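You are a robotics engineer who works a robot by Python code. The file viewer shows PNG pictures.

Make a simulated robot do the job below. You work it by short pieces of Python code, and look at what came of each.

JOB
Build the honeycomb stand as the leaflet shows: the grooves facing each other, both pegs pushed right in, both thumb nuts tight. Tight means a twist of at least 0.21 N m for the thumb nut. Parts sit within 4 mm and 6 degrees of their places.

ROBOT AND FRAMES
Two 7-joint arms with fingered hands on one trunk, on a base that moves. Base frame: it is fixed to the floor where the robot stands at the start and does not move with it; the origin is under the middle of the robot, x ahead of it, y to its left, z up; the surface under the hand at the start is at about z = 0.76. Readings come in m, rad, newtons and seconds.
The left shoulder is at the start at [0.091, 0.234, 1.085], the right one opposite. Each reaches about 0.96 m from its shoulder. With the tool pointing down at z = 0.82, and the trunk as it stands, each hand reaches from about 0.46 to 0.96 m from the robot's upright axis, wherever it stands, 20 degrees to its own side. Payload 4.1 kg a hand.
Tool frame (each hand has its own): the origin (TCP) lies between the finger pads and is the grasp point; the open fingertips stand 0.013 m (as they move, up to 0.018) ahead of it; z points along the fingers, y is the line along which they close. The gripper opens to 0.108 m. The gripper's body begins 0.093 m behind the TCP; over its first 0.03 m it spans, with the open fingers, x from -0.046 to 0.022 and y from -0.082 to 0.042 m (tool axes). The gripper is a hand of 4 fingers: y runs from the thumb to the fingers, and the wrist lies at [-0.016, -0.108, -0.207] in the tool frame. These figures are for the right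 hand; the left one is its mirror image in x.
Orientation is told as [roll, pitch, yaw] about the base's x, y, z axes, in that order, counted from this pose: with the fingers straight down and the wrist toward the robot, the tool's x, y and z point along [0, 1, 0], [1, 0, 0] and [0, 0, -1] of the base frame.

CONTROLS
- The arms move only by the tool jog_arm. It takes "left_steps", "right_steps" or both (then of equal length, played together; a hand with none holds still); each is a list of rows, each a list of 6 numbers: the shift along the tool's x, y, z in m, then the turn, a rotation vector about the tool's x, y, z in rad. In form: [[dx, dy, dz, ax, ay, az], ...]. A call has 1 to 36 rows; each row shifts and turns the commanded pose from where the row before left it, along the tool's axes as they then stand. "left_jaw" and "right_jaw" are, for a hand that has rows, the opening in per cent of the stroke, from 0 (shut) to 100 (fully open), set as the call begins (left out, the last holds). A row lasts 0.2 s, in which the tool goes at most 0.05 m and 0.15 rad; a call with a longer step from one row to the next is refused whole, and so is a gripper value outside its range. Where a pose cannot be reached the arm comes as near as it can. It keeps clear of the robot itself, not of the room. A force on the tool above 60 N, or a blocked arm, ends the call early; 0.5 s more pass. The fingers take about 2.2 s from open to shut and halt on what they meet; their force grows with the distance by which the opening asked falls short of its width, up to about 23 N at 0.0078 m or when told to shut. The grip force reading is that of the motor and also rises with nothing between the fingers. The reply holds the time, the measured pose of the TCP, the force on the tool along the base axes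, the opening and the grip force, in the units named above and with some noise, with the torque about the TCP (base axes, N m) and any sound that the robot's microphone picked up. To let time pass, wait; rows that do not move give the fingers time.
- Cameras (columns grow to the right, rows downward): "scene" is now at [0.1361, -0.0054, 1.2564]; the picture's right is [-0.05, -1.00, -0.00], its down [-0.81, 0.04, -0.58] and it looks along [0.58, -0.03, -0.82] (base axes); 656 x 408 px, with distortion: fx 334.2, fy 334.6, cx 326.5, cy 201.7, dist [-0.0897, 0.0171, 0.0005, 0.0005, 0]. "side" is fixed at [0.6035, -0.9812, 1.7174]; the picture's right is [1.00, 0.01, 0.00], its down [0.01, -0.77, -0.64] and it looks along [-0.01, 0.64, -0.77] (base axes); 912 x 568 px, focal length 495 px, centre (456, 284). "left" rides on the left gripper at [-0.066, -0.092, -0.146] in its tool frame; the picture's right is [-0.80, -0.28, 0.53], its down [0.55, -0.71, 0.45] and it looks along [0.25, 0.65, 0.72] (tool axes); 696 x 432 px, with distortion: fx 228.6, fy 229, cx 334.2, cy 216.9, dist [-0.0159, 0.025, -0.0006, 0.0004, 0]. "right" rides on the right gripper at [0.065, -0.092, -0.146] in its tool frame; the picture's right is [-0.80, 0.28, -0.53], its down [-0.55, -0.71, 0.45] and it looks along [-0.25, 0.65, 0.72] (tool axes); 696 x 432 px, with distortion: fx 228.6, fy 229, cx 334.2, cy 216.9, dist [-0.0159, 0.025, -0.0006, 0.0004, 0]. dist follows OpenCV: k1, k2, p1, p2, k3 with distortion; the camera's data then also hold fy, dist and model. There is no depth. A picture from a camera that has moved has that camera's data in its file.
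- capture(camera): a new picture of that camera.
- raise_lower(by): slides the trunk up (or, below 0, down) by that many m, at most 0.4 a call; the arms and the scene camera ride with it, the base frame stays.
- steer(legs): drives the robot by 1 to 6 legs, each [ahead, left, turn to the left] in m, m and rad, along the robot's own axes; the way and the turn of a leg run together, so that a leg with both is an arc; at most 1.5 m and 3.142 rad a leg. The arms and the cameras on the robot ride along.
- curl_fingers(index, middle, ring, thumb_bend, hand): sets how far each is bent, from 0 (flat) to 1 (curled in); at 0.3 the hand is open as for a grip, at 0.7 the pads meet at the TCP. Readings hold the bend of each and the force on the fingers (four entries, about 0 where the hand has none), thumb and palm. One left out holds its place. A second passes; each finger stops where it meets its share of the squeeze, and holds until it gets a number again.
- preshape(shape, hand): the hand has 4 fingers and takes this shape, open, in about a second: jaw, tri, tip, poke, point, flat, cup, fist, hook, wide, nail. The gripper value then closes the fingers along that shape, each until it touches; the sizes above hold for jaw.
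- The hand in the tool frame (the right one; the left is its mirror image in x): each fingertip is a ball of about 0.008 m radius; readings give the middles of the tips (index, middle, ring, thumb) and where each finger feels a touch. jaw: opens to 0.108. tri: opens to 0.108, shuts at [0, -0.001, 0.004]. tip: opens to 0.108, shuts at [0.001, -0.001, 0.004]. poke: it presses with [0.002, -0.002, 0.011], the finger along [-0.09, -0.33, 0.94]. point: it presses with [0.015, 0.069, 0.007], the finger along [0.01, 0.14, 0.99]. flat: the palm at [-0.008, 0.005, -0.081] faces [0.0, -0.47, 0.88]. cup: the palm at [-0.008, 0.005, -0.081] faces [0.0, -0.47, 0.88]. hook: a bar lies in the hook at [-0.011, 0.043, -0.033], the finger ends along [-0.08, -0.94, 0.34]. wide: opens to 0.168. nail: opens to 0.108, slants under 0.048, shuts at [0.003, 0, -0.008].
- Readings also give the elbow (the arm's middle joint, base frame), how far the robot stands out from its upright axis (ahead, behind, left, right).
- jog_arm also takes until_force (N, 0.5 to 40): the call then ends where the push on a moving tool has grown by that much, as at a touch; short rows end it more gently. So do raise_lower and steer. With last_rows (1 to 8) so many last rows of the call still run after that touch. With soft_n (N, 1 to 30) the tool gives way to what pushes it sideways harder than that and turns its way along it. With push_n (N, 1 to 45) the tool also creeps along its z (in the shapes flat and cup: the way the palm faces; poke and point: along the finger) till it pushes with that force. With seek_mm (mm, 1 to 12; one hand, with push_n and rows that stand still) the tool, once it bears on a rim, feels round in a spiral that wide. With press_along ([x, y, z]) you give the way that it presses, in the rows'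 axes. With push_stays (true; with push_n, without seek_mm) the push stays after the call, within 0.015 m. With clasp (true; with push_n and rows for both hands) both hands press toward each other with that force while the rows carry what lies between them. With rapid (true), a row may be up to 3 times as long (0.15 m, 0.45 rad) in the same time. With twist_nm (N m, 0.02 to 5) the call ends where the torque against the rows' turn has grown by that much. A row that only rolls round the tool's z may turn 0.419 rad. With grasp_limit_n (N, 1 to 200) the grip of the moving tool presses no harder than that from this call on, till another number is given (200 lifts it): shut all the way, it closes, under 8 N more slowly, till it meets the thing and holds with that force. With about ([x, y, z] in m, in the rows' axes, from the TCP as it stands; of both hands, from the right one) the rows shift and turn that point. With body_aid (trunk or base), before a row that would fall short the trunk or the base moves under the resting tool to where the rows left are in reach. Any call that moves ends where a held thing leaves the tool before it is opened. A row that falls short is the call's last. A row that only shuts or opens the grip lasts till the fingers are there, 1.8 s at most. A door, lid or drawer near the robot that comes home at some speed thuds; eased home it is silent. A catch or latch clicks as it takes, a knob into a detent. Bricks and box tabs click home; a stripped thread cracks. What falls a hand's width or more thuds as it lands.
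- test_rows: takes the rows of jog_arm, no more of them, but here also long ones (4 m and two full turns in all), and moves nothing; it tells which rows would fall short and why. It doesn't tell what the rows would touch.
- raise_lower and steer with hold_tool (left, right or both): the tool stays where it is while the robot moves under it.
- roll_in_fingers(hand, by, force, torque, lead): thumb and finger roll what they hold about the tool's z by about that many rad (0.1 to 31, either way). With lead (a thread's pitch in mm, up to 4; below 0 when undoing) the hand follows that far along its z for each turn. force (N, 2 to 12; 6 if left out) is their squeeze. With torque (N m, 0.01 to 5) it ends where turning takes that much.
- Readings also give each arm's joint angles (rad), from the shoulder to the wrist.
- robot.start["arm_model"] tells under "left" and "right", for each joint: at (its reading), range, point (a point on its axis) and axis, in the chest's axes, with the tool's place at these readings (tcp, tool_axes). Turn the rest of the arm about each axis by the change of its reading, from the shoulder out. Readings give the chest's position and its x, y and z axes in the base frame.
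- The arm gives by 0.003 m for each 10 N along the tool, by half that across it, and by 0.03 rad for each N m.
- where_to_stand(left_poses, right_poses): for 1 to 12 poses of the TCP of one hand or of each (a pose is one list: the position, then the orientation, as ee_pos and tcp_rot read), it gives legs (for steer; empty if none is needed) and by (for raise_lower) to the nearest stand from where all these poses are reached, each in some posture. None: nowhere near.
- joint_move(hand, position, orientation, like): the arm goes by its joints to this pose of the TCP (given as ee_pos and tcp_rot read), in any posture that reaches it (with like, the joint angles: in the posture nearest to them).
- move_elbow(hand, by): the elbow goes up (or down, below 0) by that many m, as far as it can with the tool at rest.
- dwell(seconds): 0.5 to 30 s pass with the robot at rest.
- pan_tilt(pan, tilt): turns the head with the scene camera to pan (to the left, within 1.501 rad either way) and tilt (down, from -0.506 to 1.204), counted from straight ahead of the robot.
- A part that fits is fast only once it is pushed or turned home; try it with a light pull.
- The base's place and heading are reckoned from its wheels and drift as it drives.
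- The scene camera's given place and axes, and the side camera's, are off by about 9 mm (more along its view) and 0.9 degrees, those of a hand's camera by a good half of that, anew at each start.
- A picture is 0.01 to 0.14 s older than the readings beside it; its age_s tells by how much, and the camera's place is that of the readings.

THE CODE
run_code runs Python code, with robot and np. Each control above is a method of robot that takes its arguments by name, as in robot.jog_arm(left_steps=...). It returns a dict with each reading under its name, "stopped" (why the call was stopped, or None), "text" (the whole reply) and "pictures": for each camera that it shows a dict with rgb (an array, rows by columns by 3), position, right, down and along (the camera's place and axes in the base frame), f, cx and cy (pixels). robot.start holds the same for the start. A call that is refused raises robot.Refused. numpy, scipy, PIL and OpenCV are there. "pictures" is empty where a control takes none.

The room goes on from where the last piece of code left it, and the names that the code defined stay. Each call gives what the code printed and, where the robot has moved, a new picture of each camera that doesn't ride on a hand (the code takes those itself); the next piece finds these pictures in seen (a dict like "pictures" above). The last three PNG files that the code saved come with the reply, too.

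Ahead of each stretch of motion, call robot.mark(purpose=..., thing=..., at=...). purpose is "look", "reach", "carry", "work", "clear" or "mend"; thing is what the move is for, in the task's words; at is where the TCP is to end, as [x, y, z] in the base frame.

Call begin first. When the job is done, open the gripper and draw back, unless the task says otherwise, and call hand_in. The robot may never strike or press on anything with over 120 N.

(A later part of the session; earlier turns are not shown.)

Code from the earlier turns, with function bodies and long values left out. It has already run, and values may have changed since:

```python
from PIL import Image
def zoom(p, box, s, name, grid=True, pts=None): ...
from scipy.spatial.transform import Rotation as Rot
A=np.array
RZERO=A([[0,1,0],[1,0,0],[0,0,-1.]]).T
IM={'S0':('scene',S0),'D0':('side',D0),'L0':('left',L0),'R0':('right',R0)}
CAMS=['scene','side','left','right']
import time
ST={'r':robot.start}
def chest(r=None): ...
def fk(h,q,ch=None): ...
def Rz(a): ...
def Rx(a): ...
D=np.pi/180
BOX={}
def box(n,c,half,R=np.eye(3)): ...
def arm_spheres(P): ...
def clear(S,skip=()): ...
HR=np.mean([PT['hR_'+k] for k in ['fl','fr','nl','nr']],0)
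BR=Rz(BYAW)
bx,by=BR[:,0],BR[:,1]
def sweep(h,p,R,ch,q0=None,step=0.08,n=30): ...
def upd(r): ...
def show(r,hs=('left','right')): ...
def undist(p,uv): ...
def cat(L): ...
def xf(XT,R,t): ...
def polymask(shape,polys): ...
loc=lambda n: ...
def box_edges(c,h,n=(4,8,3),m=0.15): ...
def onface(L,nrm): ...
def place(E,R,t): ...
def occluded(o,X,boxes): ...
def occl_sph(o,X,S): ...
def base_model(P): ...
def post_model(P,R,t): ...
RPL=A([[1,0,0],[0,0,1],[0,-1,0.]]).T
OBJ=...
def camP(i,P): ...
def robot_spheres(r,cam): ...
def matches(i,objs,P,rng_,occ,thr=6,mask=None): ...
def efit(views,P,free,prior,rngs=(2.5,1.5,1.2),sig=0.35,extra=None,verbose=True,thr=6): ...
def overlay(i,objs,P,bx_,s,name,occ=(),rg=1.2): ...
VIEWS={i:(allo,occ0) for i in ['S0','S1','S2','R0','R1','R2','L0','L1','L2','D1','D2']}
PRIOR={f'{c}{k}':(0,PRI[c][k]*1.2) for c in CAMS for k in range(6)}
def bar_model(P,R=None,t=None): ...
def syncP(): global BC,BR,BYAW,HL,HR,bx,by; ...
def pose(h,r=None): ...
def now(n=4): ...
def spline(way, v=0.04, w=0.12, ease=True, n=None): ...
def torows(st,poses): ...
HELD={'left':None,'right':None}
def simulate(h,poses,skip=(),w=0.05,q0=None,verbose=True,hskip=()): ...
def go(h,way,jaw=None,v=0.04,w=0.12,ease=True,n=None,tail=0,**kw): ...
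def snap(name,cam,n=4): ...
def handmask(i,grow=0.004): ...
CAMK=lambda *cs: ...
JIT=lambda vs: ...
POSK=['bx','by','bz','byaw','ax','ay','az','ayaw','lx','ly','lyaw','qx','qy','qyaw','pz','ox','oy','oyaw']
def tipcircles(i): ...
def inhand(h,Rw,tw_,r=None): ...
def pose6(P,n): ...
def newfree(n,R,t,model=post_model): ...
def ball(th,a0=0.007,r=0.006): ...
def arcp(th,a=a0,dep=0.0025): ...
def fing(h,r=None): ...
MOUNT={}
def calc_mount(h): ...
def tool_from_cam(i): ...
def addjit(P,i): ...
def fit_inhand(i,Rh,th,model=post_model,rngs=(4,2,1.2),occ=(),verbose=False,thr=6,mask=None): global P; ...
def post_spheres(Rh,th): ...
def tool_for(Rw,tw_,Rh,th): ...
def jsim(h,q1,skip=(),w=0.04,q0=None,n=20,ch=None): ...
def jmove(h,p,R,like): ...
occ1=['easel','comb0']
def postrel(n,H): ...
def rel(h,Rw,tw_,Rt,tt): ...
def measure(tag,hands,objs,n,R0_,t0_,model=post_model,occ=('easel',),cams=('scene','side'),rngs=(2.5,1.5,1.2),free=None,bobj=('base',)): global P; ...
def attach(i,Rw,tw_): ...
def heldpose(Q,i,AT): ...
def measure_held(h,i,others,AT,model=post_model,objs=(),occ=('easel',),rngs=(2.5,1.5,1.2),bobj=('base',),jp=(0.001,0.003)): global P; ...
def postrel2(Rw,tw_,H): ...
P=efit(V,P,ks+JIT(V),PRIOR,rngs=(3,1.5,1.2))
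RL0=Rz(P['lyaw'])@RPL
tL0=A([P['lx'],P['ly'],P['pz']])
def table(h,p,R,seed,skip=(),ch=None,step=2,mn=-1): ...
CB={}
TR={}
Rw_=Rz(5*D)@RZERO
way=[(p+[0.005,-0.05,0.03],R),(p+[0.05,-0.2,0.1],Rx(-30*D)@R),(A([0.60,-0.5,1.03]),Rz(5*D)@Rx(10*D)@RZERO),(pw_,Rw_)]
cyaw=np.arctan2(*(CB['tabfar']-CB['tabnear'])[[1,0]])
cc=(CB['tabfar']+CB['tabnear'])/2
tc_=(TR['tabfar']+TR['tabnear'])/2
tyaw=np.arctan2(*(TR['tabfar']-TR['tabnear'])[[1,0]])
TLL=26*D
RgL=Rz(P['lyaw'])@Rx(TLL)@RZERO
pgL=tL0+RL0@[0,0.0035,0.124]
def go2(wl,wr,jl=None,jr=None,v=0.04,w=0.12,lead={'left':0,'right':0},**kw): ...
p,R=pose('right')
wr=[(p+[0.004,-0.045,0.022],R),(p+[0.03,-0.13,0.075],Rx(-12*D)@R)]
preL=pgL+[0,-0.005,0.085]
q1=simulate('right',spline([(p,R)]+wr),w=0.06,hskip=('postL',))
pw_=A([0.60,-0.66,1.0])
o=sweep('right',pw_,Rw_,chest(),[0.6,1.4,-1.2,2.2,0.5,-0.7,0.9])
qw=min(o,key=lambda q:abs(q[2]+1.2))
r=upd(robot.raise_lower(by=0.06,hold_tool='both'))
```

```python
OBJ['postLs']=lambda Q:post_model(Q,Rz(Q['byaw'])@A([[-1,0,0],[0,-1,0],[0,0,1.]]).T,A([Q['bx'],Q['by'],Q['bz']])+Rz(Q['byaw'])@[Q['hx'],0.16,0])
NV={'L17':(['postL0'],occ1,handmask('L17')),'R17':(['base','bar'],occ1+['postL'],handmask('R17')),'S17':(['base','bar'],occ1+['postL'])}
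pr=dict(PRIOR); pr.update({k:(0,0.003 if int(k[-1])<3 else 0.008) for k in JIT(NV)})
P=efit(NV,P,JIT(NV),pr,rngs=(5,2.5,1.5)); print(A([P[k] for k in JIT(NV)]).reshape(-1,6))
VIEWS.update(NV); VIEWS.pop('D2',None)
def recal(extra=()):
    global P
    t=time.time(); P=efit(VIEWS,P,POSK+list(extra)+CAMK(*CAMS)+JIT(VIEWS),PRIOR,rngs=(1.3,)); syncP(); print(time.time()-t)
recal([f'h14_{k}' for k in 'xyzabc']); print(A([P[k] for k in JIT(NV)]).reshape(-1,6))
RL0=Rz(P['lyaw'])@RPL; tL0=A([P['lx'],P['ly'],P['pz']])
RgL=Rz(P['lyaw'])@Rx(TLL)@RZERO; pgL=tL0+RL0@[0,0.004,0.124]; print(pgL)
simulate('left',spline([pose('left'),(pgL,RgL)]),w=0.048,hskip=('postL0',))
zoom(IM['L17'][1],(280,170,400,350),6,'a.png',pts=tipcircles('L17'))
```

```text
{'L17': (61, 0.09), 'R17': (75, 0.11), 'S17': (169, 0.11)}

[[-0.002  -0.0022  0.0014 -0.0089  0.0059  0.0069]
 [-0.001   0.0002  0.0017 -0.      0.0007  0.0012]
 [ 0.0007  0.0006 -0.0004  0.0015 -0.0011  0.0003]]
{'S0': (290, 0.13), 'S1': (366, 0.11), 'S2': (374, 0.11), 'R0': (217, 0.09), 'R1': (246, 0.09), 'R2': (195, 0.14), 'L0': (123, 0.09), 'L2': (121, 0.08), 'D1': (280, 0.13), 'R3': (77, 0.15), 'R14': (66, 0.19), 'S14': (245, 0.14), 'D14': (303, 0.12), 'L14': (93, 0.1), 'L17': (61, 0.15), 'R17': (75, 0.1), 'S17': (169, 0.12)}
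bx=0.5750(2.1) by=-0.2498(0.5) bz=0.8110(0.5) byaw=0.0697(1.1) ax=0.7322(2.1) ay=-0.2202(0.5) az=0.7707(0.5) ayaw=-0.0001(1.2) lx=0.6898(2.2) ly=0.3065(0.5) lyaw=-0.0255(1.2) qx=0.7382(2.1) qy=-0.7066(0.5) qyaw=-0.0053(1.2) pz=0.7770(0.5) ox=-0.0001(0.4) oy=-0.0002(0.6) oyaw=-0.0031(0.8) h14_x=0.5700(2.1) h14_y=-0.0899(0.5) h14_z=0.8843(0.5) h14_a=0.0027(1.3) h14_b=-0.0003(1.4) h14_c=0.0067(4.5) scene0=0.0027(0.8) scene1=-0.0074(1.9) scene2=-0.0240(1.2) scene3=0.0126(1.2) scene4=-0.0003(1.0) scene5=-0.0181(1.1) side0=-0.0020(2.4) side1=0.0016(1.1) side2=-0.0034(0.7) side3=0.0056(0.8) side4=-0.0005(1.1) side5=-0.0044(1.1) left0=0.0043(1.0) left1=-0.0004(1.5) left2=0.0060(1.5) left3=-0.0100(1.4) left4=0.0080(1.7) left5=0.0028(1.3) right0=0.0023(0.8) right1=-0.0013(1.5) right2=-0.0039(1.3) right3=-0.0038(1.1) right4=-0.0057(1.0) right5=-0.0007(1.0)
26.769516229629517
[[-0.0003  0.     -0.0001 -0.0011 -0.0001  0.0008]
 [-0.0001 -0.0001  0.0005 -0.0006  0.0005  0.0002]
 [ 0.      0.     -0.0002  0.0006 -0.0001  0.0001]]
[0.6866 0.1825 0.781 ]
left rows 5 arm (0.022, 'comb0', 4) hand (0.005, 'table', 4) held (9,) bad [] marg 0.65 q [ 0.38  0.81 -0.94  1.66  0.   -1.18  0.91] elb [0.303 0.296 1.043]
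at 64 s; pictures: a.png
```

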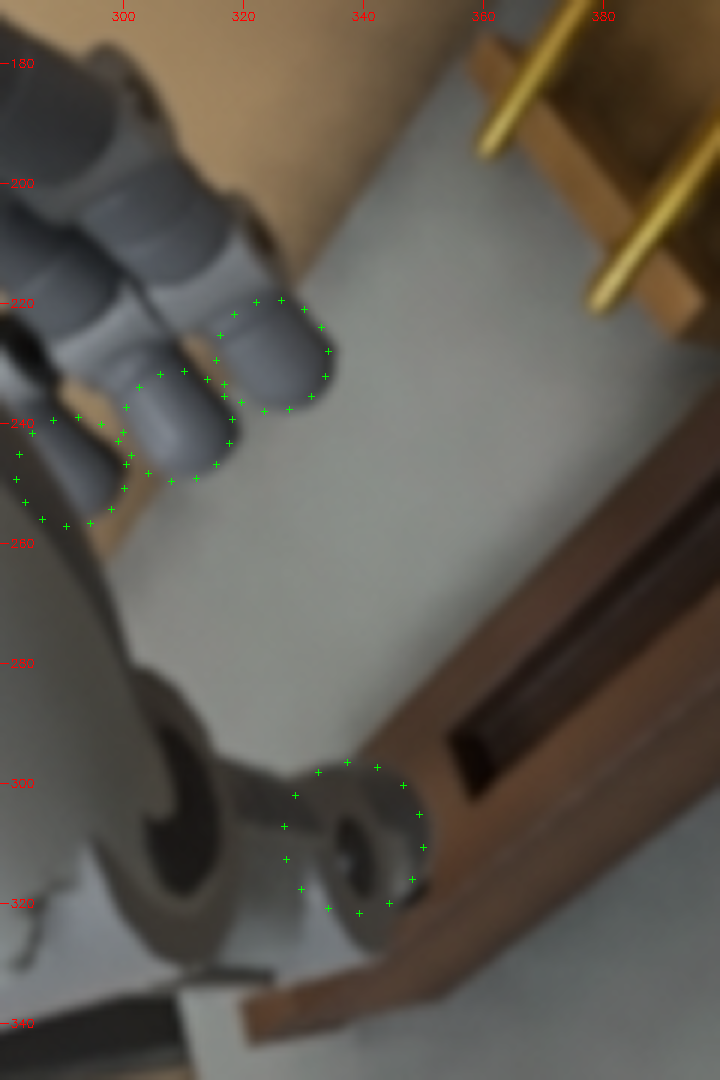

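```python
r=upd(robot.move_elbow(hand='left',by=0.09)); show(r,['left'])
simulate('left',spline([pose('left'),(pgL,RgL)]),w=0.048,hskip=('postL0',))
r=go('left',[(pgL+[0,0,0.035],RgL),(pgL,RgL)],v=0.02); assert not r['stopped']
r=upd(robot.jog_arm(left_steps=[[0]*6],left_jaw=0,grasp_limit_n=10)); fing('left')
rg=ST['r']; p,R=pose('left'); RhL,thL=inhand('left',RL0,tL0)
r=go('left',[(p+[0,0,0.014],R)],v=0.003,ease=False,tail=3); fing('left')
snap('L18','left'); MOUNT['left']=calc_mount('left'); RhL,thL=fit_inhand('L18',RhL,thL)
Image.fromarray(IM['L18'][1]['rgb']).save('a.png')
```

```text
t 65.6 stopped None chest [0.0818, -0.1923, 1.2949] xyh [0.0773, -0.1915, 0.003]
left [0.6845 0.1754 0.8687] [26.1  0.  -1.6] F [0.0, -0.6, 0.2] T [-0.02, 0.02, 0.01] w 0.0494 g 0.1 q [0.696, 1.077, -1.299, 1.927, 0.209, -1.29, 1.178] elb [0.3568, 0.3458, 1.1628]
left rows 5 arm (0.035, 'comb0', 4) hand (0.005, 'table', 4) held (9,) bad [] marg 0.62 q [ 0.62  0.96 -1.35  1.69  0.09 -1.14  1.23] elb [0.355 0.323 1.116]
  go left 7 rows; stopped None err [ 0.9 -0.6 -0.3] [-0.   0.   0.3] F [0.2, -0.5, -0.2] w 0.0494 q [0.609, 0.955, -1.332, 1.689, 0.077, -1.15, 1.236] elb [0.3528, 0.3229, 1.1125] 
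   tips [[-0.0091, 0.0235, 0.0036], [0.0093, 0.0227, 0.0039], [0.0269, 0.0231, -0.0003], [0.0016, -0.0253, 0.0022]] 
   touch [[-0.0088, 0.0165, 0.0033], [0.01, 0.0173, 0.0045], [0.0268, 0.0164, 0.0004], [0.0014, -0.0185, 0.0034]] ff [2.7, 2.1, 1.8, 0.0, 6.8, 0.0] w 0.0335 g 10.1 F [0.2, -0.02, 0.12] T [0.06, 0.01, -0.02]
  go left 8 rows; stopped None err [0.  0.1 0. ] [0. 0. 0.] F [0.2, 0.4, -2.6] w 0.0317 q [0.616, 0.974, -1.321, 1.726, 0.094, -1.171, 1.222] elb [0.3515, 0.3263, 1.1189] 
   tips [[-0.0091, 0.0235, 0.0036], [0.0093, 0.0227, 0.0039], [0.0269, 0.0231, -0.0003], [0.0016, -0.0253, 0.0022]] 
   touch [[-0.0091, 0.0168, 0.0041], [0.01, 0.0174, 0.0041], [0.0271, 0.0166, 0.0009], [0.0019, -0.0188, 0.0035]] ff [3.7, 3.3, 1.7, 0.0, 8.9, 0.0] w 0.0317 g 10.0 F [0.12, 0.1, -2.32] T [-0.03, 0.02, 0.0]
L18 in-hand change deg [-0.66 -1.11 -1.56] TCP in obj [  1.2   3.9 124.6] world t [0.6863 0.307  0.7864] axis [-0.0044 -0.9998  0.018 ]
at 71 s; pictures: scene, side, a.png
```

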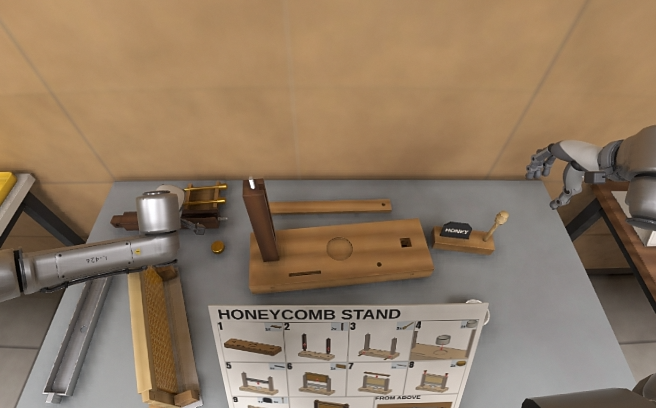

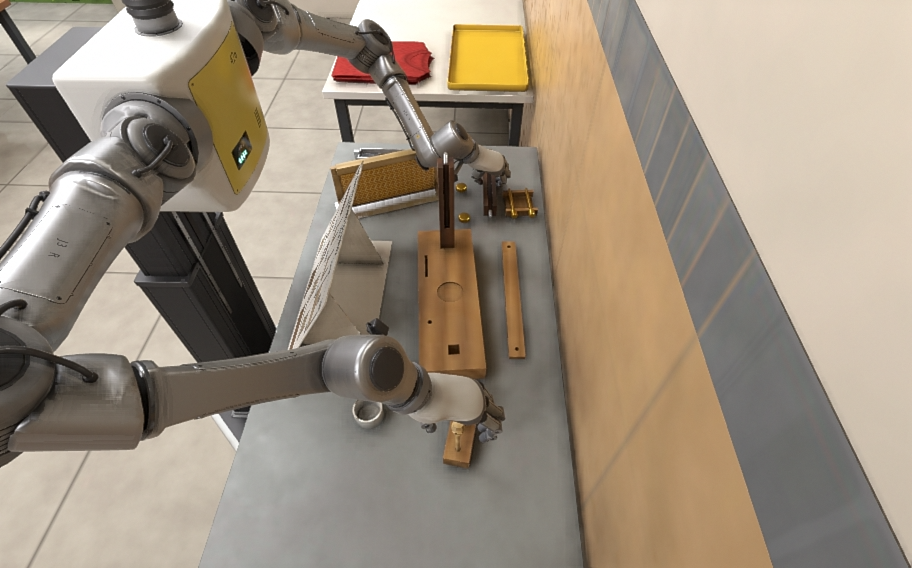

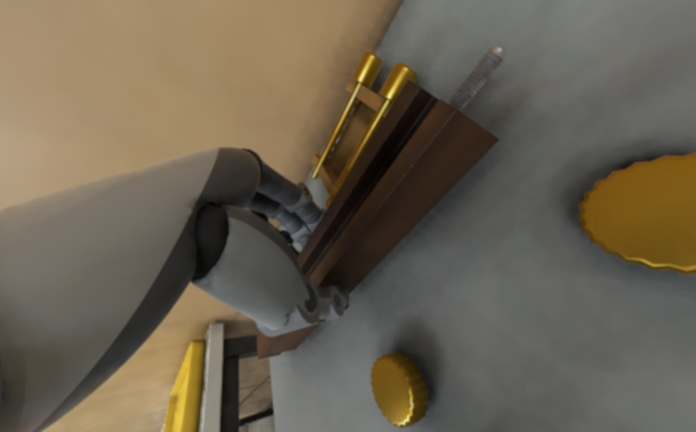

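```python
HELD['left']=post_spheres(RhL,thL); BOX.pop('postL0',None)
RPOST_R=BR.copy()
pf,Rf=tool_for(RPOST_R,HR+[0,0,0.0325+0.035],RhL,thL); pe,Re=tool_for(RPOST_R,HR,RhL,thL)
p,R=pose('left')
def slerp(R0,R1,s): return R0@Rot.from_rotvec(s*Rot.from_matrix(R0.T@R1).as_rotvec()).as_matrix()
way=[(p+[0,0,0.06],R),(A([0.69,0.11,1.0]),slerp(R,Rf,0.35)),(A([0.69,-0.03,1.12]),slerp(R,Rf,0.75)),(A([0.67,-0.22,1.15]),slerp(R,Rf,0.95)),(A([0.61,-0.38,1.10]),Rf),(pf,Rf)]
ps=spline([(p,R)]+way,0.035,0.1); q=A(ST['r']['left_joint angles'])
for k in range(0,len(ps),3): q=simulate('left',ps[k:k+3],q0=q,w=0.035)
simulate('left',spline([(pf,Rf),(pe,Re)]),q0=q,w=0.035,hskip=('base',))
o=table('left',pe,Re,q,step=1,mn=0.0)
```

```text
left rows 3 arm (0.057, 'comb0', 0) hand (0.031, 'pegrest', 0) held (0.024, 'table', 0) bad [] marg 0.6 q [ 0.67  1.09 -1.26  1.91  0.23 -1.23  1.18] elb [0.353 0.351 1.165]
left rows 3 arm (0.134, 'comb0', 0) hand (0.09, 'comb0', 0) held (0.095, 'table', 0) bad [] marg 0.43 q [ 0.71  1.23 -1.11  2.08  0.5  -1.11  1.22] elb [0.339 0.376 1.213]
left rows 3 arm (0.19, 'postL', 0) hand (0.098, 'wall', 2) held (0.109, 'postL', 2) bad [] marg 0.34 q [ 0.74  1.29 -0.99  2.17  0.72 -0.99  1.3 ] elb [0.334 0.385 1.241]
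left rows 3 arm (0.213, 'wall', 0) hand (0.097, 'wall', 2) held (0.112, 'postL', 0) bad [] marg 0.29 q [ 0.76  1.29 -0.87  2.23  0.87 -0.88  1.43] elb [0.338 0.384 1.246]
left rows 3 arm (0.205, 'studL', 2) hand (0.093, 'postL', 2) held (0.09, 'postL', 2) bad [] marg 0.26 q [ 0.74  1.16 -0.8   2.25  0.82 -0.82  1.61] elb [0.36  0.363 1.21 ]
left rows 3 arm (0.148, 'studL', 2) hand (0.091, 'studL', 1) held (0.073, 'postL', 2) bad [] marg 0.25 q [ 0.76  0.91 -0.81  2.26  0.62 -0.93  1.81] elb [0.405 0.302 1.149]
left rows 3 arm (0.1, 'studL', 2) hand (0.088, 'studL', 2) held (0.088, 'postL', 0) bad [] marg 0.26 q [ 0.76  0.62 -0.87  2.22  0.38 -1.02  1.94] elb [0.435 0.214 1.088]
left rows 3 arm (0.043, 'comb0', 2) hand (0.088, 'studL', 0) held (0.149, 'base', 2) bad [] marg 0.31 q [ 0.73  0.35 -1.01  2.13  0.11 -1.09  2.02] elb [0.432 0.118 1.037]
left rows 3 arm (-0.009, 'easel', 2) hand (0.112, 'postL', 2) held (0.083, 'base', 2) bad [] marg 0.43 q [ 0.61  0.23 -1.11  1.98 -0.09 -0.98  2.05] elb [0.391 0.083 0.995]
left rows 2 arm (-0.015, 'comb0', 1) hand (0.096, 'easel', 1) held (0.033, 'base', 1) bad [] marg 0.59 q [ 0.53  0.21 -1.14  1.89 -0.19 -0.86  2.06] elb [0.363 0.081 0.975]
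left rows 4 arm (-0.037, 'comb0', 3) hand (0.09, 'easel', 1) held (0.017, 'table', 3) bad [] marg 0.59 q [ 0.43  0.19 -1.14  1.73 -0.3  -0.68  2.08] elb [0.328 0.078 0.956]
     [ 0.9   0.37 -1.63  1.7  -0.5  -0.8   2.92] [0.47 0.11 1.07] (0.033, 'postL')
     [ 0.82  0.36 -1.56  1.7  -0.48 -0.77  2.8 ] [0.45 0.11 1.05] (0.041, 'postL')
     [ 0.75  0.34 -1.48  1.7  -0.46 -0.75  2.69] [0.43 0.11 1.03] (0.037, 'easel')
     [ 0.68  0.32 -1.41  1.71 -0.43 -0.73  2.57] [0.41 0.11 1.01] (0.019, 'comb0')
     [ 0.61  0.29 -1.34  1.71 -0.4  -0.71  2.45] [0.39 0.11 1.  ] (0.002, 'comb0')
at 71 s; pictures: none, as the robot has not moved
```

```python
wayA=[(p+[0,0,0.06],R),(A([0.69,0.11,1.0]),slerp(R,Rf,0.35)),(A([0.68,-0.06,1.13]),slerp(R,Rf,0.8))]
qa=simulate('left',spline([(p,R)]+wayA,0.035,0.1),w=0.035)
sw=sweep('left',pf,Rf,chest(),[0.85,0.36,-1.56,1.8,-0.4,-0.8,2.8],step=0.04)
for qq in sw[:5]:
    print(np.round(qq,2)); tr=jsim('left',qq,q0=qa,w=0.035,n=30); simulate('left',spline([(pf,Rf),(pe,Re)],0.01),q0=qq,w=0.035,hskip=('base',))
print(tr[::3])
```

```text
left rows 17 arm (0.056, 'comb0', 0) hand (0.03, 'pegrest', 0) held (0.023, 'table', 0) bad [] marg 0.23 q [ 0.71  1.14 -0.78  2.28  0.79 -0.82  1.66] elb [0.359 0.361 1.2  ]
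[ 1.1   0.42 -1.71  1.87 -0.35 -0.92  2.97]
jsim arm (0.012, 'studL', 18) hand (0.014, 'studL', 16) held (0.033, 'base', 29)
left rows 9 arm (0.015, 'postL', 2) hand (0.09, 'easel', 4) held (0.017, 'table', 8) bad [] marg 0.0 q [ 0.96  0.37 -1.7   1.7  -0.5  -0.82  3.  ] elb [0.479 0.107 1.09 ]
[ 1.06  0.42 -1.67  1.87 -0.35 -0.91  2.92]
jsim arm (0.009, 'studL', 19) hand (0.012, 'studL', 16) held (0.033, 'base', 29)
left rows 9 arm (0.018, 'postL', 1) hand (0.09, 'easel', 4) held (0.017, 'table', 8) bad [] marg 0.02 q [ 0.94  0.37 -1.68  1.7  -0.5  -0.81  2.99] elb [0.476 0.108 1.087]
[ 1.02  0.41 -1.63  1.87 -0.34 -0.91  2.86]
jsim arm (0.007, 'studL', 18) hand (0.009, 'studL', 17) held (0.033, 'base', 29)
left rows 9 arm (0.021, 'postL', 0) hand (0.09, 'easel', 4) held (0.017, 'table', 8) bad [] marg 0.07 q [ 0.91  0.37 -1.64  1.7  -0.5  -0.8   2.93] elb [0.468 0.11  1.076]
[ 0.98  0.41 -1.59  1.87 -0.33 -0.9   2.81]
jsim arm (0.004, 'studL', 19) hand (0.006, 'studL', 17) held (0.033, 'base', 29)
left rows 9 arm (0.025, 'postL', 0) hand (0.09, 'easel', 4) held (0.017, 'table', 8) bad [] marg 0.13 q [ 0.87  0.36 -1.6   1.7  -0.49 -0.78  2.87] elb [0.458 0.112 1.064]
[ 0.94  0.4  -1.55  1.87 -0.32 -0.89  2.75]
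jsim arm (0.001, 'studL', 19) hand (0.004, 'studL', 17) held (0.033, 'base', 29)
left rows 9 arm (0.029, 'postL', 0) hand (0.09, 'easel', 4) held (0.017, 'table', 8) bad [] marg 0.19 q [ 0.83  0.36 -1.56  1.7  -0.48 -0.77  2.81] elb [0.449 0.113 1.054]
[[ 0.68   -0.06    1.13  ]
 [ 0.6905 -0.086   1.1102]
 [ 0.6973 -0.1155  1.0911]
 [ 0.6999 -0.1482  1.0732]
 [ 0.6981 -0.1836  1.0569]
 [ 0.6917 -0.2211  1.0425]
 [ 0.6802 -0.2603  1.0302]
 [ 0.6635 -0.3003  1.0201]
 [ 0.6413 -0.3404  1.0122]
 [ 0.6136 -0.3797  1.0062]]
at 71 s; pictures: none, as the robot has not moved
```

```python
wayA=[(p+[0,0,0.06],R),(A([0.69,0.11,1.0]),slerp(R,Rf,0.35)),(A([0.69,-0.03,1.13]),slerp(R,Rf,0.7)),(A([0.67,-0.2,1.17]),slerp(R,Rf,0.9))]
qa=simulate('left',spline([(p,R)]+wayA,0.035,0.1),w=0.035)
for up in [0.0,0.04,0.08]:
  ph=pf+[0,0,up]
  sw=sweep('left',ph,Rf,chest(),[0.85,0.36,-1.56,1.8,-0.4,-0.8,2.8],step=0.04)
  for j7 in [2.72]:
    qq=min(sw,key=lambda q:abs(q[6]-j7))
    print(up,np.round(qq,2)); tr=jsim('left',qq,q0=qa,w=0.035,n=30); simulate('left',spline([(ph,Rf),(pe,Re)],0.01),q0=qq,w=0.035,hskip=('base',))
```

```text
left rows 20 arm (0.056, 'comb0', 0) hand (0.03, 'pegrest', 0) held (0.023, 'table', 0) bad [] marg 0.22 q [ 0.83  0.79 -0.84  2.28  0.55 -1.03  1.91] elb [0.437 0.264 1.142]
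0.0 [ 0.94  0.4  -1.55  1.87 -0.32 -0.89  2.75]
jsim arm (0.022, 'postL', 25) hand (0.058, 'studL', 13) held (0.033, 'base', 29)
left rows 9 arm (0.029, 'postL', 0) hand (0.09, 'easel', 4) held (0.017, 'table', 8) bad [] marg 0.19 q [ 0.83  0.36 -1.56  1.7  -0.48 -0.77  2.81] elb [0.449 0.113 1.054]
0.04 [ 1.01  0.42 -1.53  1.96 -0.23 -0.96  2.72]
jsim arm (0.031, 'postL', 29) hand (0.074, 'studL', 14) held (0.073, 'base', 29)
left rows 13 arm (0.027, 'postL', 2) hand (0.09, 'easel', 8) held (0.017, 'table', 12) bad [] marg 0.19 q [ 0.83  0.36 -1.56  1.7  -0.48 -0.77  2.81] elb [0.449 0.113 1.054]
0.08 [ 1.08  0.44 -1.5   2.03 -0.14 -1.02  2.7 ]
jsim arm (0.046, 'studL', 29) hand (0.091, 'studL', 12) held (0.093, 'postL', 0)
left rows 17 arm (0.027, 'postL', 6) hand (0.09, 'easel', 12) held (0.017, 'table', 16) bad [] marg 0.19 q [ 0.83  0.36 -1.56  1.7  -0.48 -0.77  2.81] elb [0.449 0.113 1.054]
at 71 s; pictures: none, as the robot has not moved
```

```python
robot.mark(purpose='carry',thing='second post',at=[float(x) for x in pe])
r=go('left',wayA,v=0.035,w=0.1); fing('left'); assert not r['stopped']
ph=pf+[0,0,0.04]; sw=sweep('left',ph,Rf,chest(),[0.85,0.36,-1.56,1.8,-0.4,-0.8,2.8],step=0.04); qq=min(sw,key=lambda q:abs(q[6]-2.72))
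jsim('left',qq,w=0.035,n=30)
r=jmove('left',ph,Rf,qq); fing('left')
simulate('left',spline([pose('left'),(pe,Re)],0.01),w=0.035,hskip=('base',))
for c,i in [('left','L19'),('right','R19'),('scene','S19'),('side','D19')]: snap(i,c)
RhL,thL=fit_inhand('L19',RhL,thL)
Image.fromarray(IM['L19'][1]['rgb']).save('a.png'); Image.fromarray(IM['R19'][1]['rgb']).save('b.png')
```

```text
go left 20 rows; stopped None err [-2.1  1.1 -0.8] [-0.2  0.  -0.1] F [0.2, 0.0, -2.2] w 0.0317 q [0.833, 0.817, -0.852, 2.299, 0.548, -1.019, 1.929] elb [0.4349, 0.2685, 1.1446] 
   tips [[-0.0091, 0.0235, 0.0036], [0.0093, 0.0227, 0.0039], [0.0282, 0.0216, 0.0002], [0.0016, -0.0253, 0.0022]] 
   touch [[-0.0099, 0.0174, 0.0041], [0.0093, 0.0173, 0.0038], [0.027, 0.017, 0.0], [0.0019, -0.0191, 0.0034]] ff [3.8, 3.2, 2.1, 0.0, 9.1, 0.0] w 0.0317 g 10.1 F [0.2, 0.0, -2.2] T [0.02, -0.01, 0.02]
jsim arm (0.03, 'postL', 29) hand (0.072, 'studL', 14) held (0.073, 'base', 29)
  jmove left t 77.5 stopped None err [ 0.8 -0.1 -1.2] [-0.1 -0.1  0.1] q [0.956, 0.408, -1.477, 1.972, -0.227, -0.969, 2.642] elb [0.4823, 0.1187, 1.0982] 
   tips [[-0.0091, 0.0235, 0.0036], [0.0093, 0.0227, 0.0039], [0.0267, 0.022, -0.0007], [0.0016, -0.0253, 0.0022]] 
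   touch [[-0.01, 0.0179, 0.0032], [0.0085, 0.0173, 0.0046], [0.0271, 0.017, 0.0], [0.0021, -0.0194, 0.0032]] ff [3.7, 3.1, 2.0, 0.1, 8.8, 0.0] w 0.0326 g 10.2 F [0.4, 0.1, -1.8] T [-0.01, -0.02, 0.02]
left rows 13 arm (0.031, 'postL', 0) hand (0.09, 'easel', 8) held (0.017, 'table', 12) bad [] marg 0.28 q [ 0.78  0.35 -1.5   1.71 -0.46 -0.76  2.73] elb [0.436 0.113 1.038]
L19 in-hand change deg [ 0.9   0.5  -0.48] TCP in obj [  0.6   4.6 125.3] world t [ 0.5896 -0.4083  0.916 ] axis [ 0.0121 -0.0077  0.9999]
at 78 s; pictures: scene, side, a.png, b.png
```

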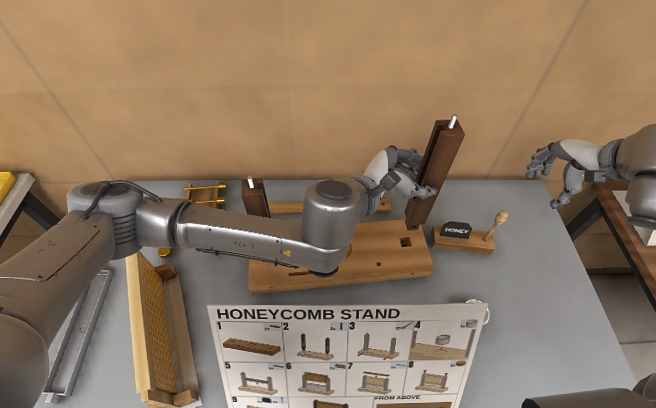

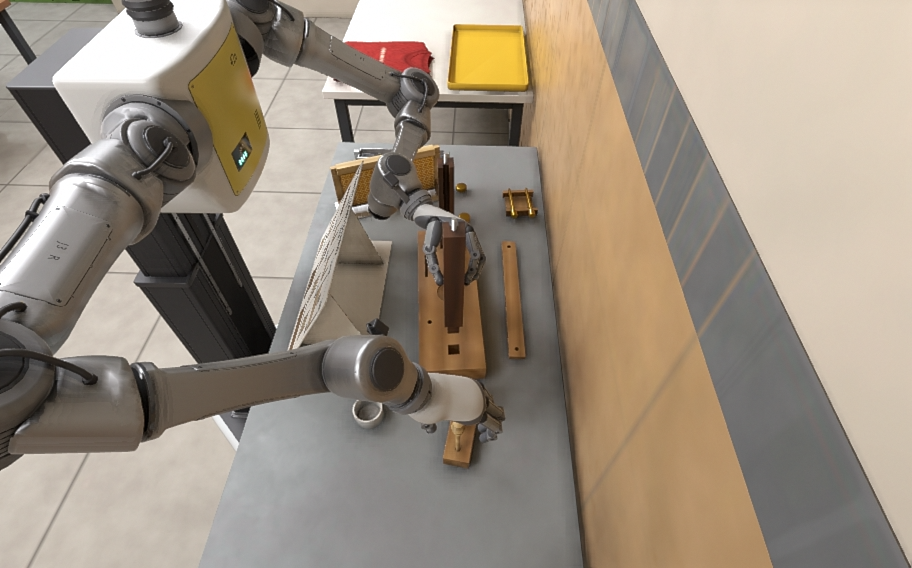

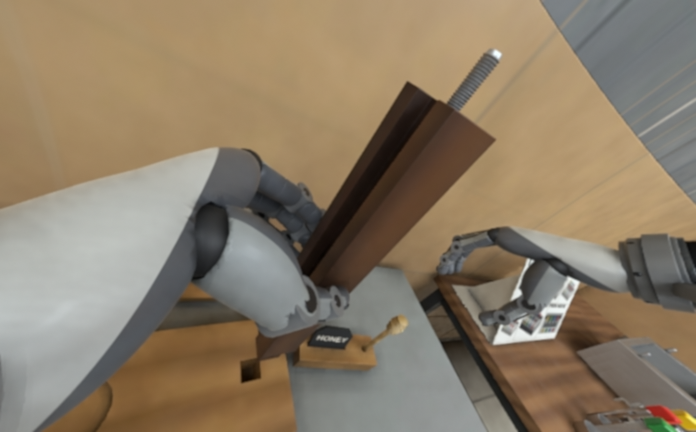

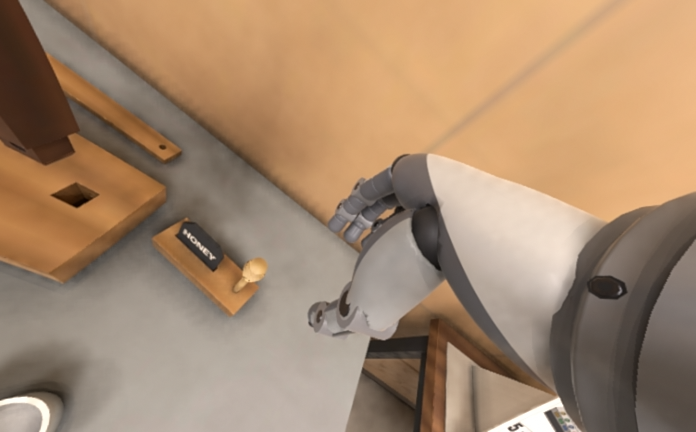

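```python
p,R=tool_from_cam('L19'); ks19=newfree('h19',R@RhL,p+R@thL); occ2=occ1+['postL']
NV={'L19':(['base','h19'],occ2,handmask('L19')),'R19':(['base','bar','h19'],occ2,handmask('R19')),'S19':(['base','bar','h19'],occ2),'D19':(['base','bar','h19'],occ2)}
pr=dict(PRIOR); pr.update({k:(0,0.003 if int(k[-1])<3 else 0.008) for k in JIT(NV)})
P=efit(NV,P,ks19+JIT(NV),pr,rngs=(5,2.5,1.5)); print(A([P[k] for k in JIT(NV)]).reshape(-1,6))
VIEWS.update(NV); VIEWS.pop('R17'); VIEWS.pop('S17'); recal([f'h14_{k}' for k in 'xyzabc']+ks19); print(A([P[k] for k in JIT(NV)]).reshape(-1,6))
RPOST_R=BR.copy(); Rw,tw_=postrel('h19',HR); AT=attach('L19',Rw,tw_)
tg=rel('left',Rw,tw_,RPOST_R,HR+[0,0,P['tl']+0.015])
r=go('left',[tg],v=0.015,tail=1)
V=measure('20',['left','right'],['bar'],'h20',RPOST_R,HR+[0,0,P['tl']+0.015],occ=occ2,rngs=(2,1.3,1.2)); Rw,tw_=postrel('h20',HR)
postrel2(*heldpose(P,'L20',AT),HR)
overlay('R20',['base','h20'],P,(0,100,140,230),8,'a.png'); overlay('L20',['base','h20'],P,(220,300,340,400),8,'b.png')
```

```text
code15:32: RuntimeWarning: invalid value encountered in cast
  ok&=~mask[np.clip(uv[:,1].round().astype(int),0,H-1),np.clip(uv[:,0].round().astype(int),0,W-1)]
{'L19': (70, 0.14), 'R19': (84, 0.1), 'S19': (166, 0.15), 'D19': (171, 0.12)}
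h19_x=0.5900(0.1) h19_y=-0.4068(0.2) h19_z=0.9180(0.3) h19_a=0.0005(1.8) h19_b=-0.0044(0.9) h19_c=0.0011(4.5)
[[-0.0003 -0.0003 -0.0019  0.0074  0.0015 -0.0016]
 [-0.0011  0.0005  0.0014  0.0003  0.0008  0.001 ]
 [-0.0003 -0.0018 -0.0006 -0.0017  0.0002  0.0003]]
{'S0': (287, 0.12), 'S1': (365, 0.11), 'S2': (374, 0.11), 'R0': (217, 0.09), 'R1': (247, 0.09), 'R2': (195, 0.14), 'L0': (123, 0.1), 'L2': (120, 0.08), 'D1': (281, 0.13), 'R3': (78, 0.14), 'R14': (66, 0.18), 'S14': (247, 0.14), 'D14': (302, 0.12), 'L14': (93, 0.1), 'L17': (61, 0.14), 'L19': (71, 0.19), 'R19': (84, 0.11), 'S19': (166, 0.15), 'D19': (171, 0.12)}
bx=0.5745(2.0) by=-0.2503(0.4) bz=0.8110(0.4) byaw=0.0689(0.8) ax=0.7319(2.0) ay=-0.2209(0.4) az=0.7706(0.4) ayaw=-0.0009(0.9) lx=0.6898(2.1) ly=0.3059(0.4) lyaw=-0.0263(1.0) qx=0.7375(2.1) qy=-0.7072(0.4) qyaw=-0.0061(1.0) pz=0.7769(0.4) ox=-0.0001(0.4) oy=-0.0002(0.6) oyaw=-0.0029(0.8) h14_x=0.5697(2.0) h14_y=-0.0904(0.4) h14_z=0.8841(0.5) h14_a=0.0024(1.3) h14_b=0.0003(1.2) h14_c=0.0068(4.4) h19_x=0.5896(2.0) h19_y=-0.4071(0.4) h19_z=0.9176(0.4) h19_a=0.0027(1.1) h19_b=-0.0035(1.2) h19_c=0.0005(4.2) scene0=0.0029(0.6) scene1=-0.0076(1.8) scene2=-0.0242(1.2) scene3=0.0120(1.1) scene4=0.0003(0.9) scene5=-0.0174(1.0) side0=-0.0023(2.1) side1=0.0020(0.9) side2=-0.0039(0.6) side3=0.0055(0.7) side4=-0.0006(0.8) side5=-0.0035(0.9) left0=0.0047(0.8) left1=-0.0005(1.5) left2=0.0056(1.4) left3=-0.0085(1.2) left4=0.0087(1.3) left5=0.0031(1.0) right0=0.0025(0.7) right1=-0.0006(1.5) right2=-0.0040(1.3) right3=-0.0042(1.0) right4=-0.0054(0.9) right5=-0.0001(0.9)
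34.167325019836426
[[ 0.     -0.0004 -0.0005  0.0023  0.0012 -0.0003]
 [-0.0001  0.0002  0.0005 -0.0005  0.0002 -0.    ]
 [-0.     -0.0003 -0.0003  0.0002 -0.0001 -0.0001]]
tenon end rel. to hole (base axes) mm [-0.98  2.88 74.07] axis deg [ 0.45 -0.63] yaw -0.46
  go left 7 rows; stopped None err [-1.1  0.5 -0.1] [-0.   0.3 -0.1] F [-0.5, -0.6, -3.0] w 0.0325 q [0.744, 0.346, -1.398, 1.838, -0.354, -0.834, 2.538] elb [0.4237, 0.1127, 1.0313] 
{'L20': (60, 0.17), 'R20': (58, 0.16), 'S20': (134, 0.15), 'D20': (150, 0.14)}
h20_x=0.5893(0.1) h20_y=-0.4097(0.2) h20_z=0.8588(0.3) h20_a=-0.0002(1.1) h20_b=0.0060(0.9) h20_c=0.0020(3.8)
tenon end rel. to hole (base axes) mm [-1.35  0.   15.33] axis deg [ 0.34 -0.01] yaw 0.12
tenon end rel. to hole (base axes) mm [-1.2   0.12 15.34] axis deg [0.21 0.1 ] yaw -0.02
at 79 s; pictures: scene, side, a.png, b.png
```

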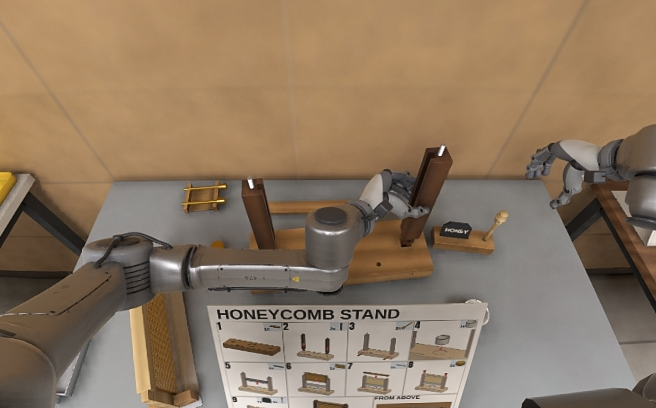

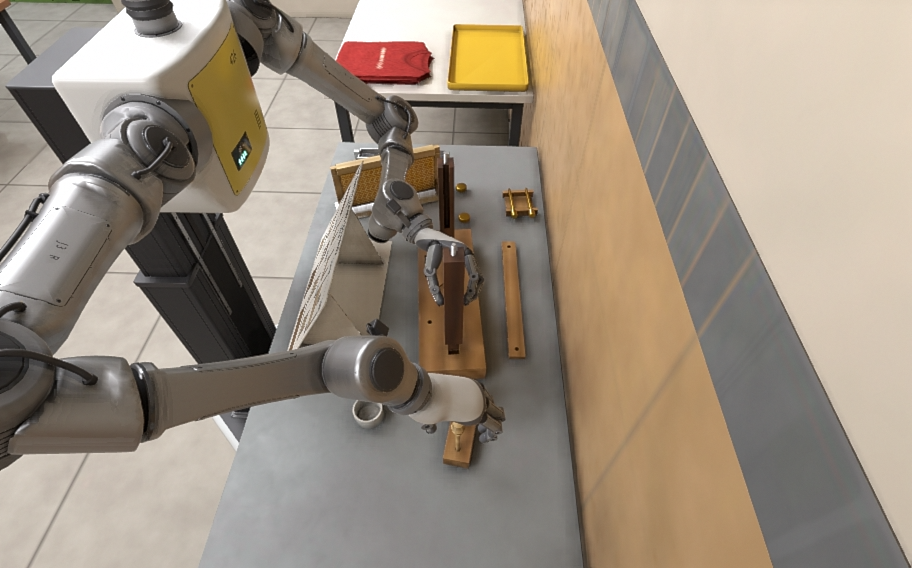

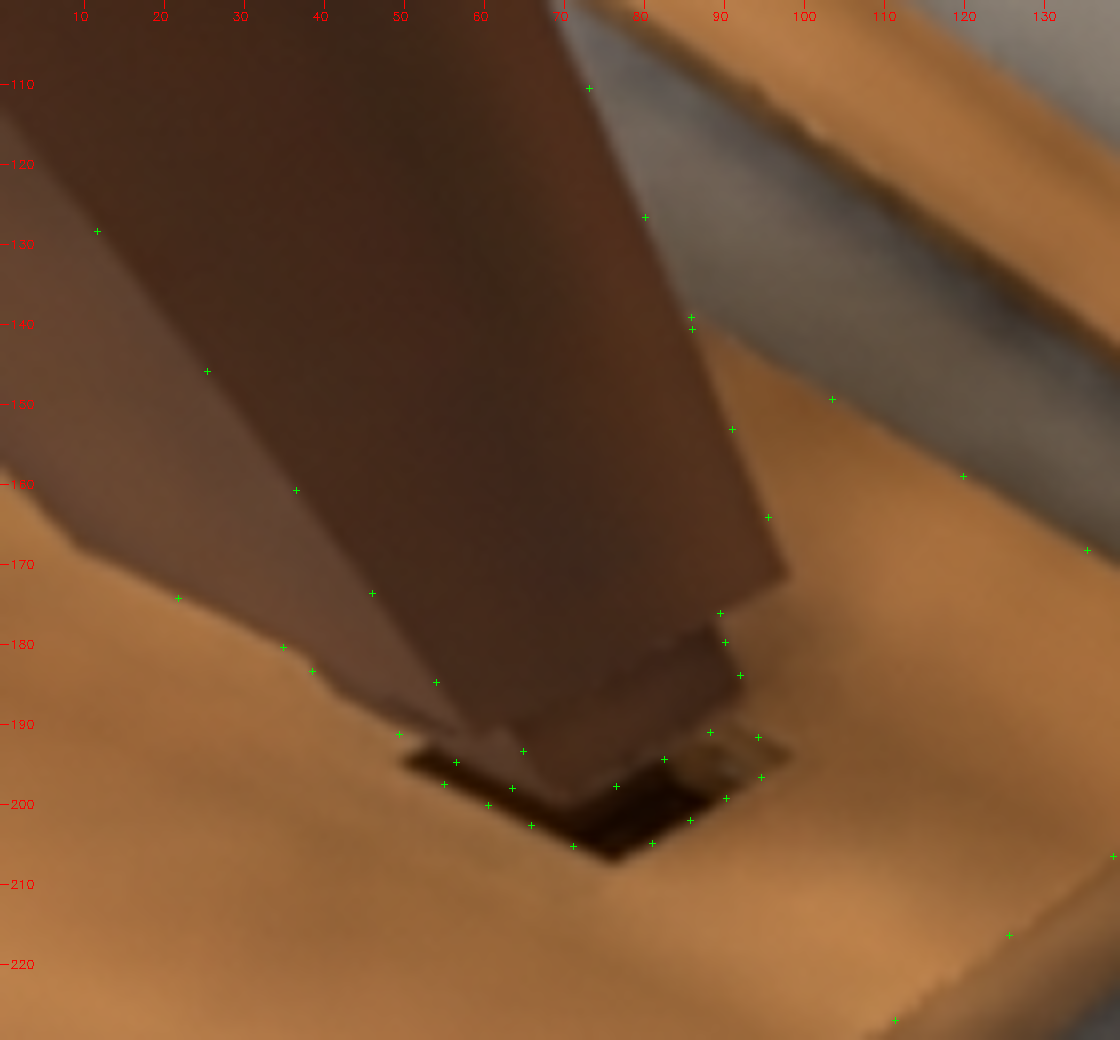

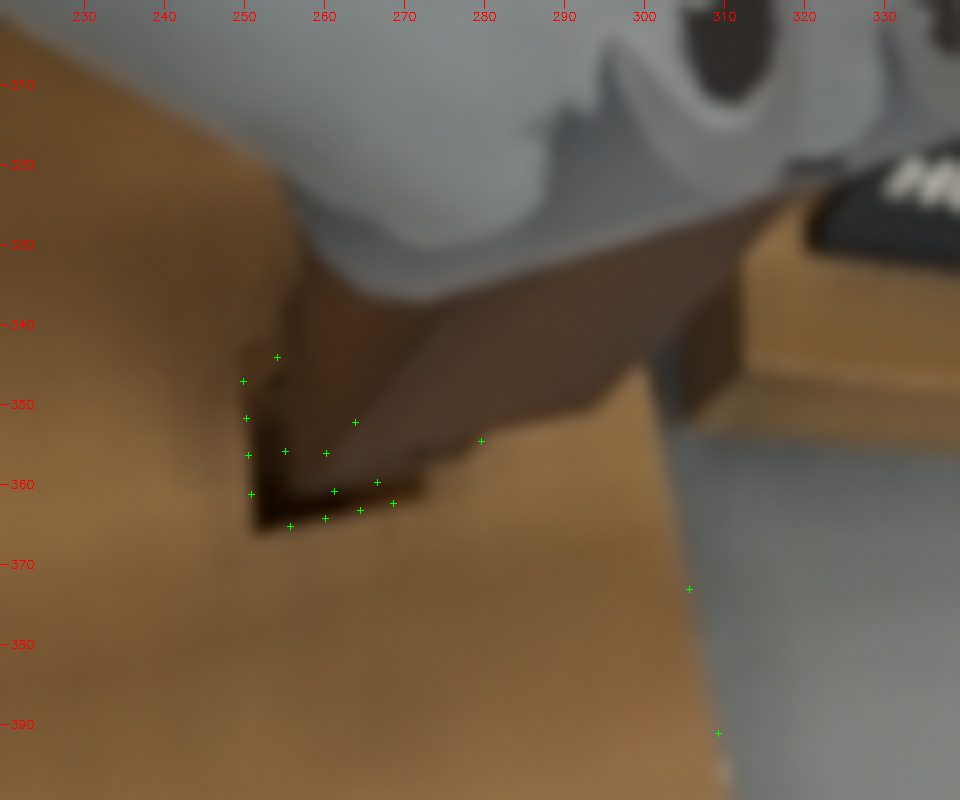

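```python
r=upd(robot.move_elbow(hand='left',by=0.045)); show(r,['left'])
simulate('left',spline([pose('left'),(pe,Re)],0.01),w=0.035,hskip=('base',))
V=measure('21',['left','right'],['bar'],'h21',RPOST_R,HR+[0,0,P['tl']+0.015],occ=occ2,rngs=(2,1.3,1.2)); Rw,tw_=postrel('h21',HR)
postrel2(*heldpose(P,'L21',AT),HR)
```

```text
t 80.4 stopped None chest [0.0825, -0.1943, 1.2967] xyh [0.0773, -0.1915, 0.003]
left [ 0.5911 -0.4062  0.9828] [-63.9  -1.2   3.2] F [0.1, 0.4, -1.7] T [0.01, 0.04, 0.02] w 0.0317 g 9.8 q [0.909, 0.391, -1.567, 1.829, -0.403, -0.873, 2.798] elb [0.4692, 0.1184, 1.0789]
left rows 7 arm (0.035, 'postL', 0) hand (0.088, 'easel', 0) held (0.017, 'table', 6) bad [] marg 0.16 q [ 0.85  0.36 -1.58  1.7  -0.49 -0.77  2.84] elb [0.452 0.113 1.059]
{'L21': (61, 0.16), 'R21': (58, 0.17), 'S21': (137, 0.14), 'D21': (151, 0.13)}
h21_x=0.5896(0.1) h21_y=-0.4099(0.2) h21_z=0.8587(0.3) h21_a=0.0005(1.1) h21_b=0.0008(0.9) h21_c=0.0064(3.9)
tenon end rel. to hole (base axes) mm [-0.9  -0.26 15.23] axis deg [ 0.05 -0.03] yaw 0.37
tenon end rel. to hole (base axes) mm [-1.4  -0.4  15.29] axis deg [0.16 0.23] yaw 0.05
at 80 s; pictures: scene, side
```

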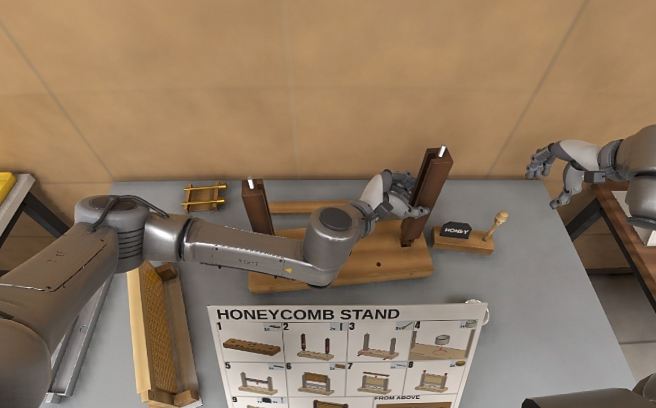

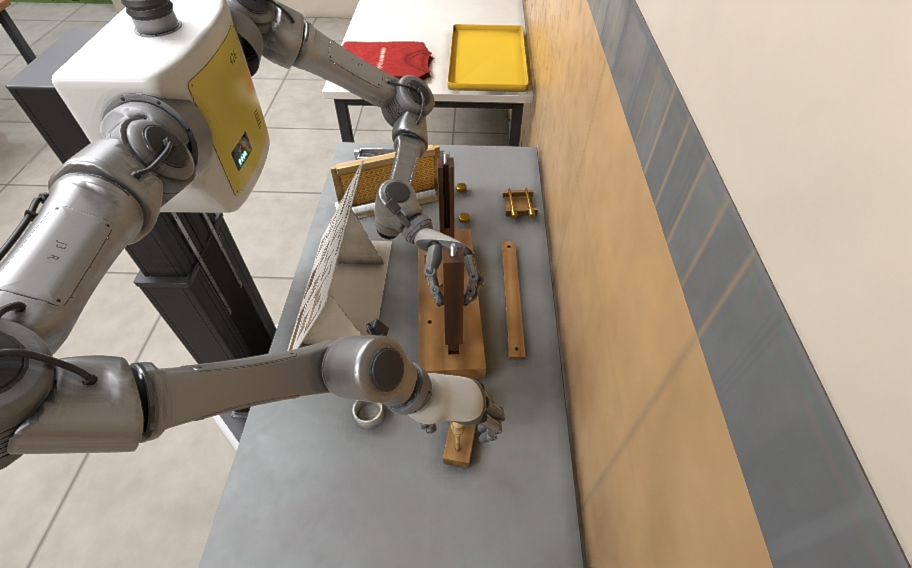

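```python
robot.mark(purpose='work',thing='second post',at=[float(x) for x in pe])
p,R=pose('left'); p1=p+0.001*bx+0.0003*by-[0,0,0.009]
r=go('left',[(p1,R),(p1-[0,0,0.014],R)],v=0.003,ease=False,until_force=3.5); fing('left'); print(p-pose('left')[0])
print(clear(arm_spheres(fk('left',r['left_joint angles'])[2])))
```

```text
go left 8 rows; stopped None err [0.  0.8 0.5] [ 0.2 -0.  -0.1] F [-0.4, -0.8, -1.3] w 0.0316 q [0.693, 0.332, -1.388, 1.78, -0.405, -0.777, 2.536] elb [0.4148, 0.1121, 1.0157] 
   tips [[-0.0078, 0.023, 0.0042], [0.0093, 0.0227, 0.0039], [0.0272, 0.0225, -0.0004], [0.0016, -0.0253, 0.0022]] 
   touch [[-0.0088, 0.0182, 0.0042], [0.0099, 0.0161, 0.0044], [0.0271, 0.0168, -0.0003], [0.0026, -0.0192, 0.0032]] ff [3.8, 3.4, 1.9, 0.1, 8.6, 0.0] w 0.0316 g 10.4 F [-0.4, -0.8, -1.3] T [-0.02, -0.05, -0.01]
[-0.001  -0.0012  0.0225]
(0.024, 'comb0')
at 83 s; pictures: scene, side
```

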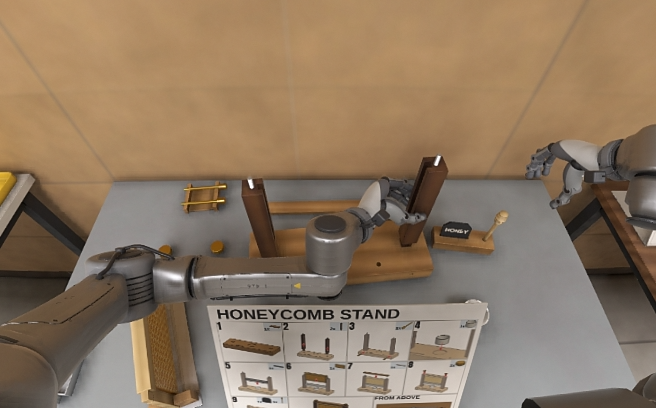

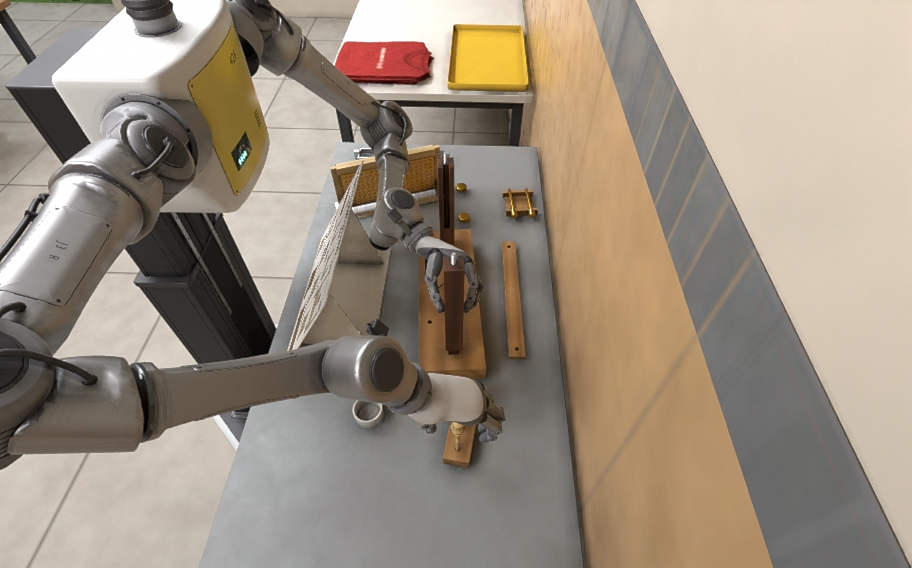

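```python
p,R=pose('left')
r=go('left',[(p-[0,0,0.030],R)],v=0.004,ease=False,until_force=5.5); fing('left'); print(p-pose('left')[0])
print(clear(arm_spheres(fk('left',r['left_joint angles'])[2])))
V=measure('22',['left','right'],['bar'],'pR',RPOST_R,HR,occ=occ2,rngs=(2.5,1.3,1.2)); Rw,tw_=postrel('pR',HR)
overlay('R22',['base','pR'],P,(0,100,140,230),8,'a.png')
```

```text
go left 8 rows; stopped stopped in row 8 (left hand): the force on the tool changed by as much as was asked; the commanded pose now lies on the row's line, as far along as the tool got err [-0.3 -0.8  7.2] [0.1 0.1 0.1] F [-1.1, 0.0, -0.5] w 0.0318 q [0.641, 0.311, -1.372, 1.714, -0.457, -0.717, 2.539] elb [0.3959, 0.1103, 1.0026] 
   tips [[-0.0082, 0.0231, 0.0037], [0.0093, 0.0227, 0.0039], [0.0272, 0.0225, -0.0004], [0.0016, -0.0253, 0.0022]] 
   touch [[-0.0093, 0.018, 0.0037], [0.0097, 0.0168, 0.0038], [0.0272, 0.0167, -0.0004], [0.0023, -0.0188, 0.0037]] ff [3.7, 3.3, 2.1, 0.0, 9.1, 0.0] w 0.0318 g 10.2 F [-1.1, 0.0, -0.5] T [-0.04, -0.01, 0.0]
[0.0003 0.0008 0.0228]
(0.009, 'comb0')
{'L22': (49, 0.2), 'R22': (50, 0.17), 'S22': (117, 0.11), 'D22': (134, 0.13)}
pR_x=0.5902(0.2) pR_y=-0.4092(0.2) pR_z=0.8116(0.3) pR_a=0.0011(1.3) pR_b=0.0025(1.1) pR_c=-0.0037(3.9)
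tenon end rel. to hole (base axes) mm [ -0.34   0.41 -31.86] axis deg [ 0.14 -0.07] yaw -0.21
at 85 s; pictures: scene, side, a.png
```

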